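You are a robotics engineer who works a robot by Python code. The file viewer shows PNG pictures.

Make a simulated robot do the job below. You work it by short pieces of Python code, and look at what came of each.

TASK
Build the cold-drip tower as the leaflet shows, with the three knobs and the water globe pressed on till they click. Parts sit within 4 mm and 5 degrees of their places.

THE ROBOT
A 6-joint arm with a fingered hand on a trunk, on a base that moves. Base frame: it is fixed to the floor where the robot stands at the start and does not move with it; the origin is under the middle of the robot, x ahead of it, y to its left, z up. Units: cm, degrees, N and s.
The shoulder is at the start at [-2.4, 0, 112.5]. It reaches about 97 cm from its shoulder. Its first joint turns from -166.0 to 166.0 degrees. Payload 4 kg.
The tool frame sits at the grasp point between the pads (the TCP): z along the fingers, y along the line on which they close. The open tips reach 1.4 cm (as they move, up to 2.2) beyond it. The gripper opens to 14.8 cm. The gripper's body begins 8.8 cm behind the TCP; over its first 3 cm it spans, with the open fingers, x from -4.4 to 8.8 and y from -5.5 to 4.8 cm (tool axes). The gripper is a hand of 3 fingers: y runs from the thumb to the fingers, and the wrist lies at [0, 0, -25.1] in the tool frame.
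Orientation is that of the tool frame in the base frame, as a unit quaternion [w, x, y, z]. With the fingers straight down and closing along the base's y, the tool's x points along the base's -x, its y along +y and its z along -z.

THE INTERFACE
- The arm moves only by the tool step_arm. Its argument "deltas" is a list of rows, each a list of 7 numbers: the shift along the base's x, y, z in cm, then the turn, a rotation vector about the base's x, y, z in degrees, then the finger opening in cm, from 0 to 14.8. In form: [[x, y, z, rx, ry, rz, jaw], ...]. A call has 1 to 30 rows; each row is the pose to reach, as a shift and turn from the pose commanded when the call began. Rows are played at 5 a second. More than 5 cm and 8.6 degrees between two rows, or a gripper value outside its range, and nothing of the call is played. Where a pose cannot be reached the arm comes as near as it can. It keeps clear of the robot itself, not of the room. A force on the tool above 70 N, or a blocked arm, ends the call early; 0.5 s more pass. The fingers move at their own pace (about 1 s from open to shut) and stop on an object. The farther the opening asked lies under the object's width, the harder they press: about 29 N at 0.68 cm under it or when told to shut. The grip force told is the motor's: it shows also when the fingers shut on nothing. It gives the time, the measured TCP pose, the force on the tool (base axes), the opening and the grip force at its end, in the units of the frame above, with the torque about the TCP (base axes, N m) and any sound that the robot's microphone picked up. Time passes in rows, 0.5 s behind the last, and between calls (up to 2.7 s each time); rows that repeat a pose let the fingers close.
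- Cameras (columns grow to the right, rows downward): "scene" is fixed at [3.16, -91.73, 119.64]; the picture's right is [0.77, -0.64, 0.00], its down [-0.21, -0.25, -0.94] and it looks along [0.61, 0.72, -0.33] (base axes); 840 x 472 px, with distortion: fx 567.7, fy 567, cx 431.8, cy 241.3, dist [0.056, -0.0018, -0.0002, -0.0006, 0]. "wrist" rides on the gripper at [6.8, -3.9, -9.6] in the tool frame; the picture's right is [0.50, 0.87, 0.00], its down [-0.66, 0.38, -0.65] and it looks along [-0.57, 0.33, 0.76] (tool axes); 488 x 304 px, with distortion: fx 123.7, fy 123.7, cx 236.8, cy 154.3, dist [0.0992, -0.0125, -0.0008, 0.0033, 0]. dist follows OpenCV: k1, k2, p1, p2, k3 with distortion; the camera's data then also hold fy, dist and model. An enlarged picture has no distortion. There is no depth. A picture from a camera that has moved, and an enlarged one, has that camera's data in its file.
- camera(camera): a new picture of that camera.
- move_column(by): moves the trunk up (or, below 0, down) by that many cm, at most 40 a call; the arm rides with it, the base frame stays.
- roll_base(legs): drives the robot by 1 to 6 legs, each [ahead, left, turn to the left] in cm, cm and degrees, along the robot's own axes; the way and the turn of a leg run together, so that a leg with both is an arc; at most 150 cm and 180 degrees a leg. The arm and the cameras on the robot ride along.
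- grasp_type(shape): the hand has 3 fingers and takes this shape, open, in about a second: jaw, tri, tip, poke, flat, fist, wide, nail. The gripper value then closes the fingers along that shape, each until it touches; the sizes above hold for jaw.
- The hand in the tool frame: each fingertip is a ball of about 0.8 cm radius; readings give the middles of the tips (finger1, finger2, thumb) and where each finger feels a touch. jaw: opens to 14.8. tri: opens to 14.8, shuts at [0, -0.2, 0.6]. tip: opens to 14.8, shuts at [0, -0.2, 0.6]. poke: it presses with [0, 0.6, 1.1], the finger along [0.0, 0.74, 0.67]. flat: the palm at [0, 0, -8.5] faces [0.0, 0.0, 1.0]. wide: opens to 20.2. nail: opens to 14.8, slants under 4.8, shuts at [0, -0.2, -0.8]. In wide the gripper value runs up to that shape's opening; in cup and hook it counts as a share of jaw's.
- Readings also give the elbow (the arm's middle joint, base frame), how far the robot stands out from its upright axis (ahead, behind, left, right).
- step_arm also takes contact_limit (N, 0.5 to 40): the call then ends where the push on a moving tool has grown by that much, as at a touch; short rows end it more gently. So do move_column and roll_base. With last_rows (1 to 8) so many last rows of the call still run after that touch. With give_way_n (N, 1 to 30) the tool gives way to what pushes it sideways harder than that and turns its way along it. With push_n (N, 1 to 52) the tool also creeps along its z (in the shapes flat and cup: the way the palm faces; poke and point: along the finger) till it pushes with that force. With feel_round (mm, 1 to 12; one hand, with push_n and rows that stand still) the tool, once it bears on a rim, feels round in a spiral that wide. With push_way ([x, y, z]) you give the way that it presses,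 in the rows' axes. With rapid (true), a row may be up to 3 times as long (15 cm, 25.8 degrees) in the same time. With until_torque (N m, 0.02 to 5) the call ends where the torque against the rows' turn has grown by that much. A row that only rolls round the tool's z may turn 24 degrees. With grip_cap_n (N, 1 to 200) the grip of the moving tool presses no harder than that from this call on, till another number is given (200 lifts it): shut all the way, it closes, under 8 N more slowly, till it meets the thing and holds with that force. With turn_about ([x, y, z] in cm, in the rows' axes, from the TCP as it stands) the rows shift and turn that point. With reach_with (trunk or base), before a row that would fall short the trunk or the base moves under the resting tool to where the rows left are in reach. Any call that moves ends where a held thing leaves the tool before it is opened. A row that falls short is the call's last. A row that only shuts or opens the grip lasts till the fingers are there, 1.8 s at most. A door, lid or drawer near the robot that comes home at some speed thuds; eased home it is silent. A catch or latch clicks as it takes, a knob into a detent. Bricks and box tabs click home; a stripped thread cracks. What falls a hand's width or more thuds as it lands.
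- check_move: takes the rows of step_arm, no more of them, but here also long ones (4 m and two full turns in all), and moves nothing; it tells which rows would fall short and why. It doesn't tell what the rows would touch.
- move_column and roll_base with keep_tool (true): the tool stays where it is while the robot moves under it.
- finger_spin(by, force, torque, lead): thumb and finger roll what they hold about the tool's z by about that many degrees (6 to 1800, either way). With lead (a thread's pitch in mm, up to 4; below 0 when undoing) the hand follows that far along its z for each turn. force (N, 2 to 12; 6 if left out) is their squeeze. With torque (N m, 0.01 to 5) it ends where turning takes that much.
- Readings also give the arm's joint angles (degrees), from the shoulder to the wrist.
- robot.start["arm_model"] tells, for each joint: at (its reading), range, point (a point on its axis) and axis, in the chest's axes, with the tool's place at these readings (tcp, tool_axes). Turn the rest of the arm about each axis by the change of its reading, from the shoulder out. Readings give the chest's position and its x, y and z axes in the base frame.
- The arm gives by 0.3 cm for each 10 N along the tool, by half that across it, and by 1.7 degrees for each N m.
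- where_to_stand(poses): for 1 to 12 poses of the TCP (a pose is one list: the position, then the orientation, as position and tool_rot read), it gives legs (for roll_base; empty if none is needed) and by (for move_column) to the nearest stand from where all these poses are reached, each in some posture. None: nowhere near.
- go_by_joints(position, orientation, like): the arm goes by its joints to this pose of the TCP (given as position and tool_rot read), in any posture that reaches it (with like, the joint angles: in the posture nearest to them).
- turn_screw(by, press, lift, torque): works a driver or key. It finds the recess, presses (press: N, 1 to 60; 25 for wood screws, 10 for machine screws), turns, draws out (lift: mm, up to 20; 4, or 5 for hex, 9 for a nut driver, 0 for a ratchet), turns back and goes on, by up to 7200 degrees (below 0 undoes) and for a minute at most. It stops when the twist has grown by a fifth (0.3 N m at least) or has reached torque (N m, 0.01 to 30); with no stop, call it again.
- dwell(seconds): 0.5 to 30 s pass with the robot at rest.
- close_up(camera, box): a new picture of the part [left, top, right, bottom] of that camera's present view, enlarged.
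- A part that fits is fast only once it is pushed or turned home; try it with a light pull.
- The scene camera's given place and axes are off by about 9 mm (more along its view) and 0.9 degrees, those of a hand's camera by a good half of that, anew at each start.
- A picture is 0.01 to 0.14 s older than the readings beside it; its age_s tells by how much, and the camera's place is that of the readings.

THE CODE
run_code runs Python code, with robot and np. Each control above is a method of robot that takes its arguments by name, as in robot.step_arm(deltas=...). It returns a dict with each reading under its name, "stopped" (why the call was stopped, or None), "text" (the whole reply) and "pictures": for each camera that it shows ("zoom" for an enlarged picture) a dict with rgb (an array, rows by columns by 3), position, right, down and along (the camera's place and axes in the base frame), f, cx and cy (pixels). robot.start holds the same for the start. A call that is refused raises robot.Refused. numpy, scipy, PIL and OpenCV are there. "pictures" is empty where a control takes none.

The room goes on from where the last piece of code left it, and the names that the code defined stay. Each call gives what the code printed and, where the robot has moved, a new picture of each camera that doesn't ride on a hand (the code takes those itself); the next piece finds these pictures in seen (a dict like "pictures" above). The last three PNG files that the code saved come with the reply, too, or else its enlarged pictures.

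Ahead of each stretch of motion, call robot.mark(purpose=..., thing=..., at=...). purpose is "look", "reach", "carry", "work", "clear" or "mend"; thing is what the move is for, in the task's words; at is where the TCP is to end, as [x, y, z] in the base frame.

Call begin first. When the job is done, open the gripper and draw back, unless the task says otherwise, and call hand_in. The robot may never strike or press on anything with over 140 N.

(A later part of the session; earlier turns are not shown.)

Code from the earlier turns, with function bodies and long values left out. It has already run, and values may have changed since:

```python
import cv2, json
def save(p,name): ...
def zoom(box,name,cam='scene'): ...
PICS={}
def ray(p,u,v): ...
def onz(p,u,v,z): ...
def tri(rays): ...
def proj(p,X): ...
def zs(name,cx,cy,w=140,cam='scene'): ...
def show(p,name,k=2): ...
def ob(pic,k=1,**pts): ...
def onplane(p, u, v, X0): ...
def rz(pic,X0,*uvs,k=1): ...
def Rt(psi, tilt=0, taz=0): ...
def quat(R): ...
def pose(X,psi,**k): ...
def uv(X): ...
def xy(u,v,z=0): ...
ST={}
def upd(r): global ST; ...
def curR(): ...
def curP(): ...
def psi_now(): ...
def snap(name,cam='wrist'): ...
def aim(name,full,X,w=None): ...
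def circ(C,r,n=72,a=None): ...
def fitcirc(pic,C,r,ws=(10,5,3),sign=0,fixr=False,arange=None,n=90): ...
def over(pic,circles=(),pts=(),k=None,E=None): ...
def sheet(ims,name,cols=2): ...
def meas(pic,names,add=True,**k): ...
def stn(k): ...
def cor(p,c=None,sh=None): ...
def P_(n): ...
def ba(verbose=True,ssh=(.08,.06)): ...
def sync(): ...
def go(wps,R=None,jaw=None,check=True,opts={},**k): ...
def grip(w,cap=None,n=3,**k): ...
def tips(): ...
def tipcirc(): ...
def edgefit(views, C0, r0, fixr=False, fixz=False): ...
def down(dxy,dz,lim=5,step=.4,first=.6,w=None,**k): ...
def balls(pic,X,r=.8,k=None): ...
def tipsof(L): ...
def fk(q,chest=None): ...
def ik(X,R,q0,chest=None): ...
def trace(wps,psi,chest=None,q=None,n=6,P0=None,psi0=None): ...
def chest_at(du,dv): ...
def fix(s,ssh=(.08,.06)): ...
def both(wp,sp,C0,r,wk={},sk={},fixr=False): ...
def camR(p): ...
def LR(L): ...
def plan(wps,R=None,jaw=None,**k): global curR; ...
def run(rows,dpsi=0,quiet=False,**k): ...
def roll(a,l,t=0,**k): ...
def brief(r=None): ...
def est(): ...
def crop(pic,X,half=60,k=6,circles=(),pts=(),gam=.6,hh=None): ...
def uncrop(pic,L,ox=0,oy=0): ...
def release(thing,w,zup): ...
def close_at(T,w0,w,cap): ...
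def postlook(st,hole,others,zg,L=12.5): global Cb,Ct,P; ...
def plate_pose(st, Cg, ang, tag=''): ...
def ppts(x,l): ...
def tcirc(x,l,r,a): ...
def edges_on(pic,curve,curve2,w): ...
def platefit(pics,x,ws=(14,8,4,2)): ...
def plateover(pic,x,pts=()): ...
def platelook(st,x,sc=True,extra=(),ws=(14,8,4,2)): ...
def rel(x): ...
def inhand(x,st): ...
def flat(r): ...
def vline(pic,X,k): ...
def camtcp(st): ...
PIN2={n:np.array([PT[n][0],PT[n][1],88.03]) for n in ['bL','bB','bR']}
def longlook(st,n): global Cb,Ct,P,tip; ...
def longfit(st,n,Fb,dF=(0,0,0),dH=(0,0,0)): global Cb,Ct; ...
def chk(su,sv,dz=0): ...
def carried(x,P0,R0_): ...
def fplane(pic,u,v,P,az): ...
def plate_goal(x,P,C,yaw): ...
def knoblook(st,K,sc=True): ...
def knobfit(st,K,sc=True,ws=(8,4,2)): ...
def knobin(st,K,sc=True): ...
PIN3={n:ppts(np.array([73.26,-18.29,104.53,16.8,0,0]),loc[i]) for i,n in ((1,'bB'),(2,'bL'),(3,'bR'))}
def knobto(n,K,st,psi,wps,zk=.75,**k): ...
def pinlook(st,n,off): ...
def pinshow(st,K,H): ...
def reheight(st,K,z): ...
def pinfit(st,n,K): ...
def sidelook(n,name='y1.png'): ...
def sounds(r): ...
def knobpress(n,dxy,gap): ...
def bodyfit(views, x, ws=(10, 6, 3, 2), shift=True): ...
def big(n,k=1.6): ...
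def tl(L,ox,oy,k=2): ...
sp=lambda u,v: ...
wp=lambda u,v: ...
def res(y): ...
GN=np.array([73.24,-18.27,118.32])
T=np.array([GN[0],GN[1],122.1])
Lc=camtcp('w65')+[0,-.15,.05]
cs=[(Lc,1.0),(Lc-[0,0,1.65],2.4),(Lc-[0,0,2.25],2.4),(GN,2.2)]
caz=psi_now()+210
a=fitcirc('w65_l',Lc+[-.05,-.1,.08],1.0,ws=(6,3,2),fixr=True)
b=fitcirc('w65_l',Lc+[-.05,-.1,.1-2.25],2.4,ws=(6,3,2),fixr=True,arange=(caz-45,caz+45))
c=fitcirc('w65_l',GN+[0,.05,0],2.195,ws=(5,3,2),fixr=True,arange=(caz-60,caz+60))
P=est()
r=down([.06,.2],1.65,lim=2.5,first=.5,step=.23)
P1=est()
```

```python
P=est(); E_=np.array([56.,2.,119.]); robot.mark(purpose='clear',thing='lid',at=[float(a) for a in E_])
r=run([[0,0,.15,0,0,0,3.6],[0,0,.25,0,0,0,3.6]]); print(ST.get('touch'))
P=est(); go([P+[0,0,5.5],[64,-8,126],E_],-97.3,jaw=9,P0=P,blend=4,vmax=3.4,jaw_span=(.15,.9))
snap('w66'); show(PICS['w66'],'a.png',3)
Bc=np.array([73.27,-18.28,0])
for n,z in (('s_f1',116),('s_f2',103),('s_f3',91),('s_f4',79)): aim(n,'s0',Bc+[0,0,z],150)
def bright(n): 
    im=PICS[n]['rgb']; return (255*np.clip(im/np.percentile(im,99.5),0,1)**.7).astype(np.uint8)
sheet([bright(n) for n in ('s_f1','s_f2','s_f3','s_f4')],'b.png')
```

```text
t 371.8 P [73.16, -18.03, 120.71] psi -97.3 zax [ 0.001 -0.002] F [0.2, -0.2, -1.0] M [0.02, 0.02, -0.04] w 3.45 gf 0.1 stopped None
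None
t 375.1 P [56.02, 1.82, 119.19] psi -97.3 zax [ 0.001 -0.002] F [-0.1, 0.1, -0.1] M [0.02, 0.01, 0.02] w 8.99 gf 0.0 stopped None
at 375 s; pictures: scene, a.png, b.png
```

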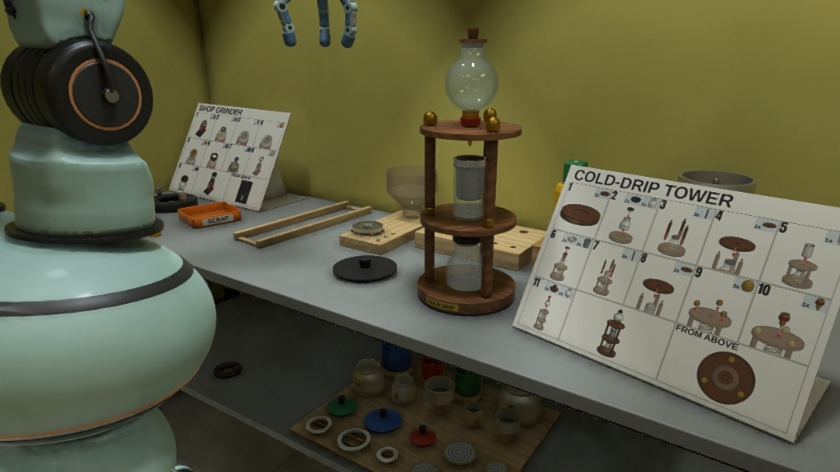

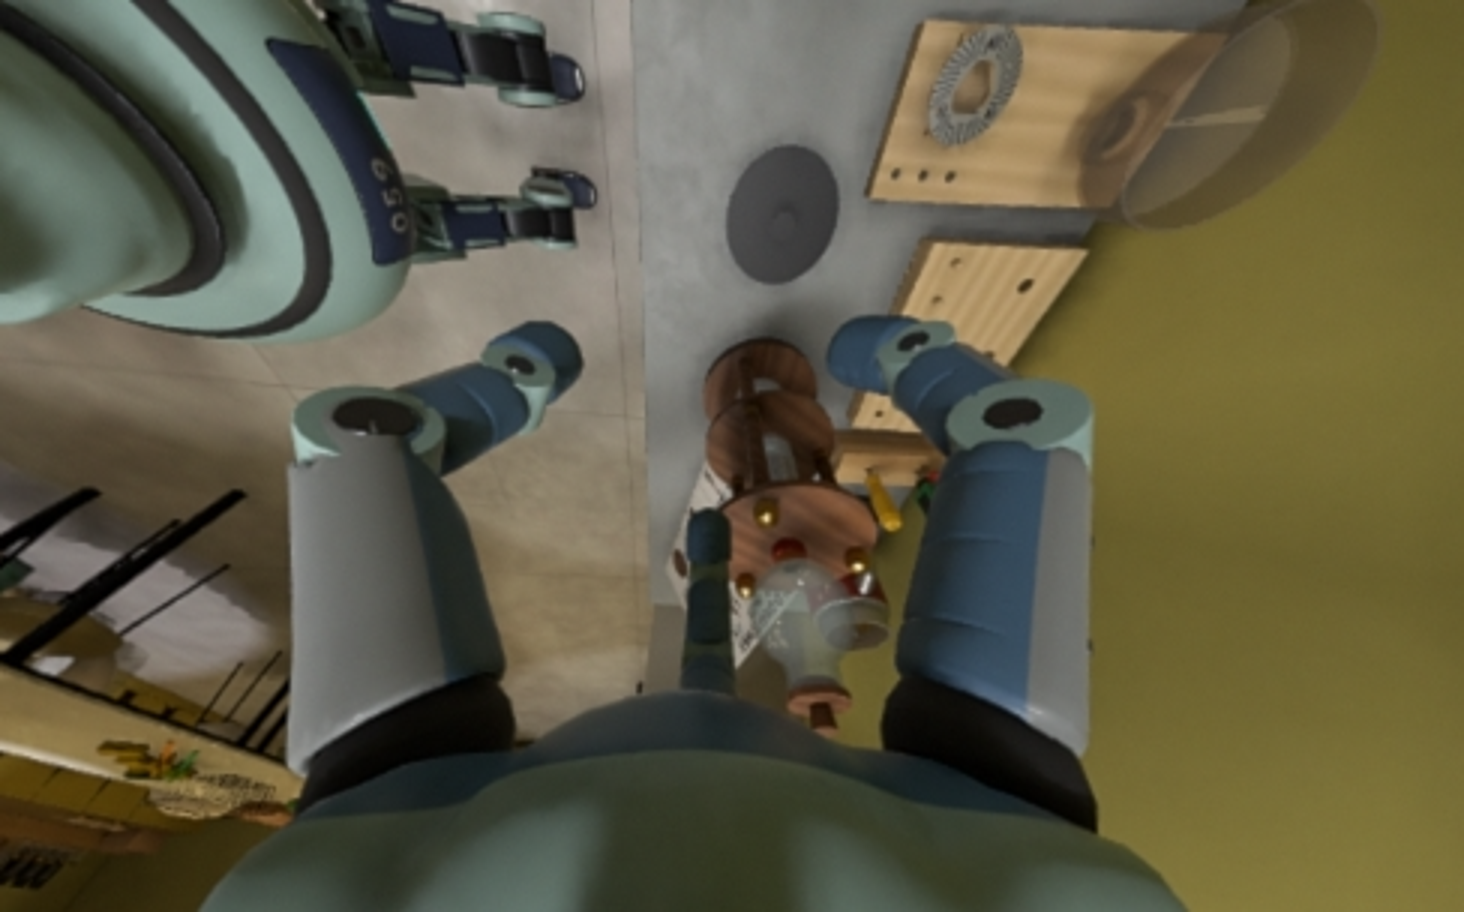

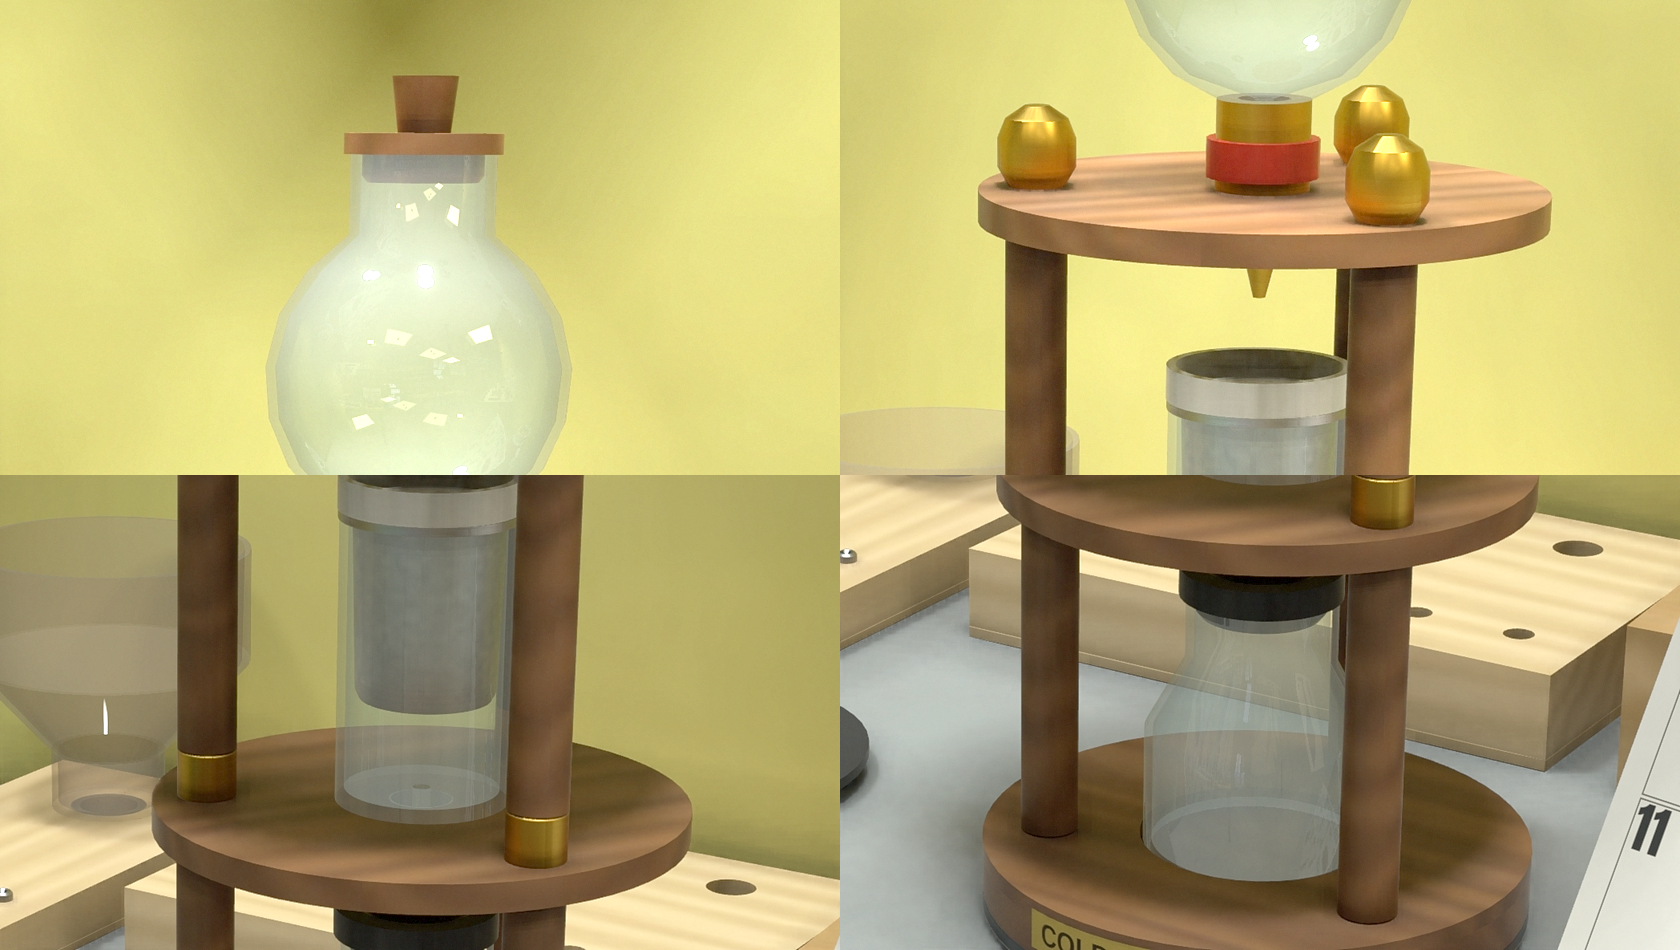

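```python
x=platelook('w66',np.array([73.27,-18.29,104.53,16.8,0,0]),ws=(8,4,2))
for n,z in (('w66_a',116),('w66_b',105),('w66_c',92),('w66_d',79)): aim(n,'w66',Bc+[0,0,z],90)
cs=[(Bc+[0,0,z],r) for z,r in ((121.2,1.0),(119.0,2.4),(118.32,2.2),(107.33,1.49),(104.53,9),(98.9,3.0),(88.03,9),(88.03,2.85),(74.51,10))]+[(PIN3[n]+[0,0,2.58],.39) for n in PIN3]+[(PIN2[n],1.0) for n in PIN2]
def ov(n,k):
    im=cv2.resize(bright(n),None,fx=k,fy=k,interpolation=cv2.INTER_CUBIC)
    for C,r in cs:
        for u,v in proj(P_(n),circ(C,r,36)): cv2.circle(im,(int((u+.5)*k),int((v+.5)*k)),1,(0,255,0),-1)
    return im
sheet([ov(n,1.7) for n in ('w66_a','w66_b','w66_c','w66_d')],'a.png')
sheet([ov(n,1) for n in ('s_f1','s_f2','s_f3','s_f4')],'b.png')
p=snap('s_end','scene'); sheet([PICS['s0']['rgb'],p['rgb']],'y1.png',1)
```

```text
plate [73.2, -18.06, 104.48, 19.51, 0.09, 0.31] inl 712 of 863 med 0.30
at 375 s; pictures: a.png, b.png, y1.png
```

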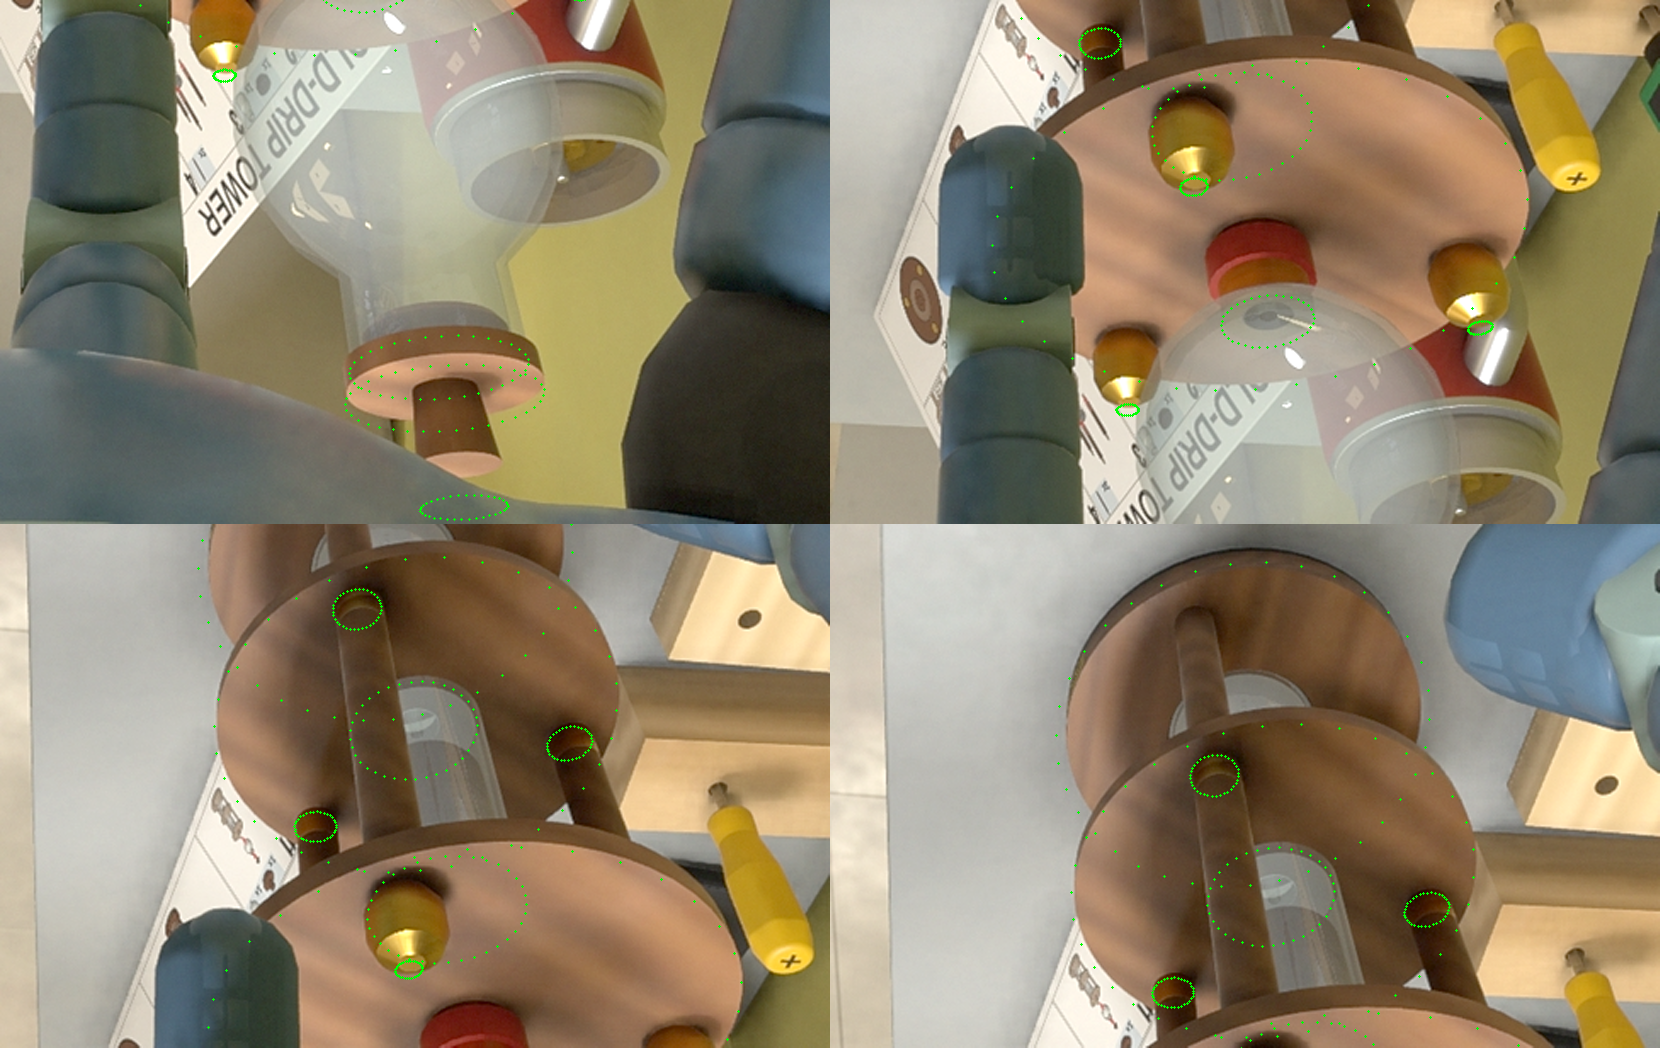

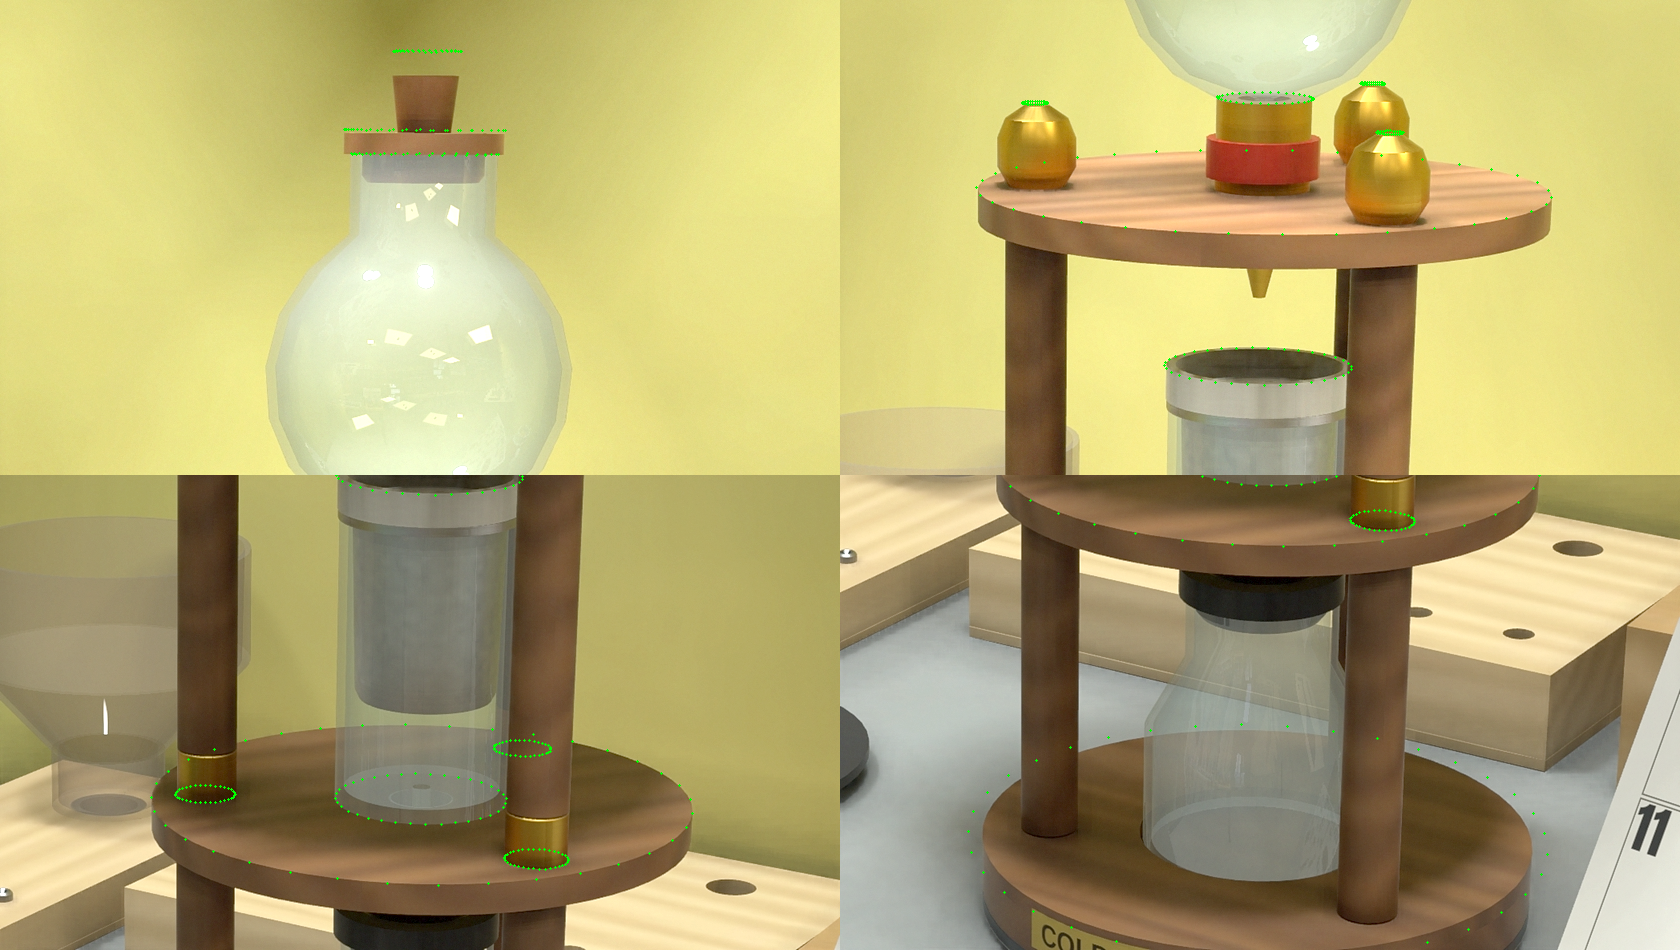

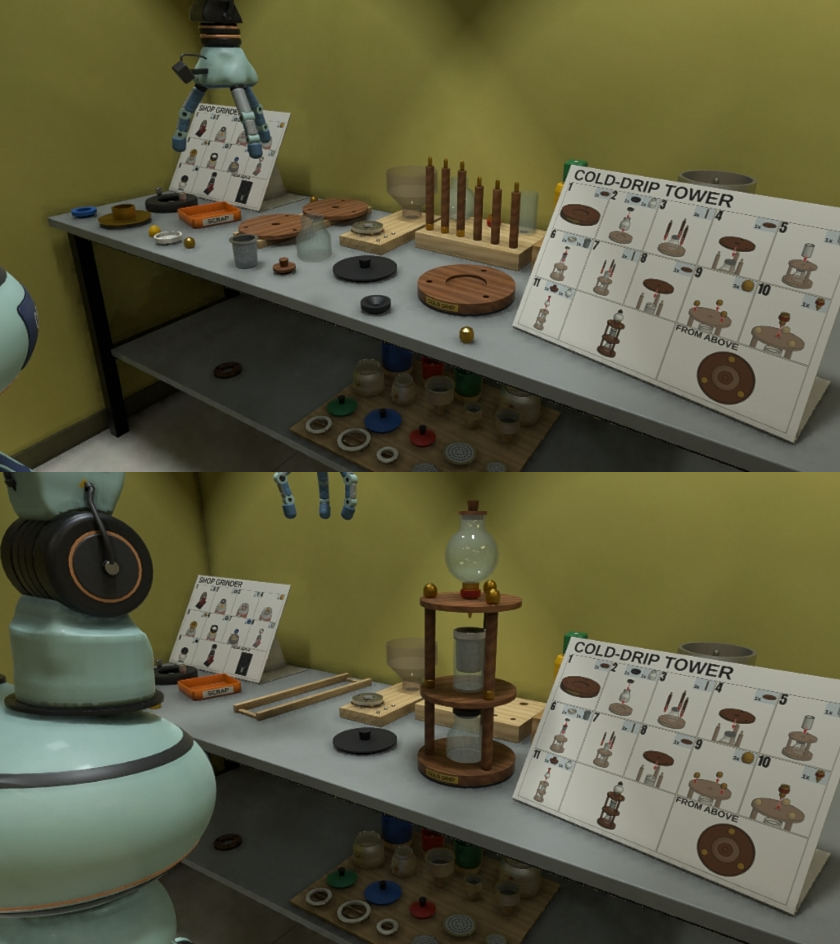

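Request:
hand_in()

```text
Handed in.
```

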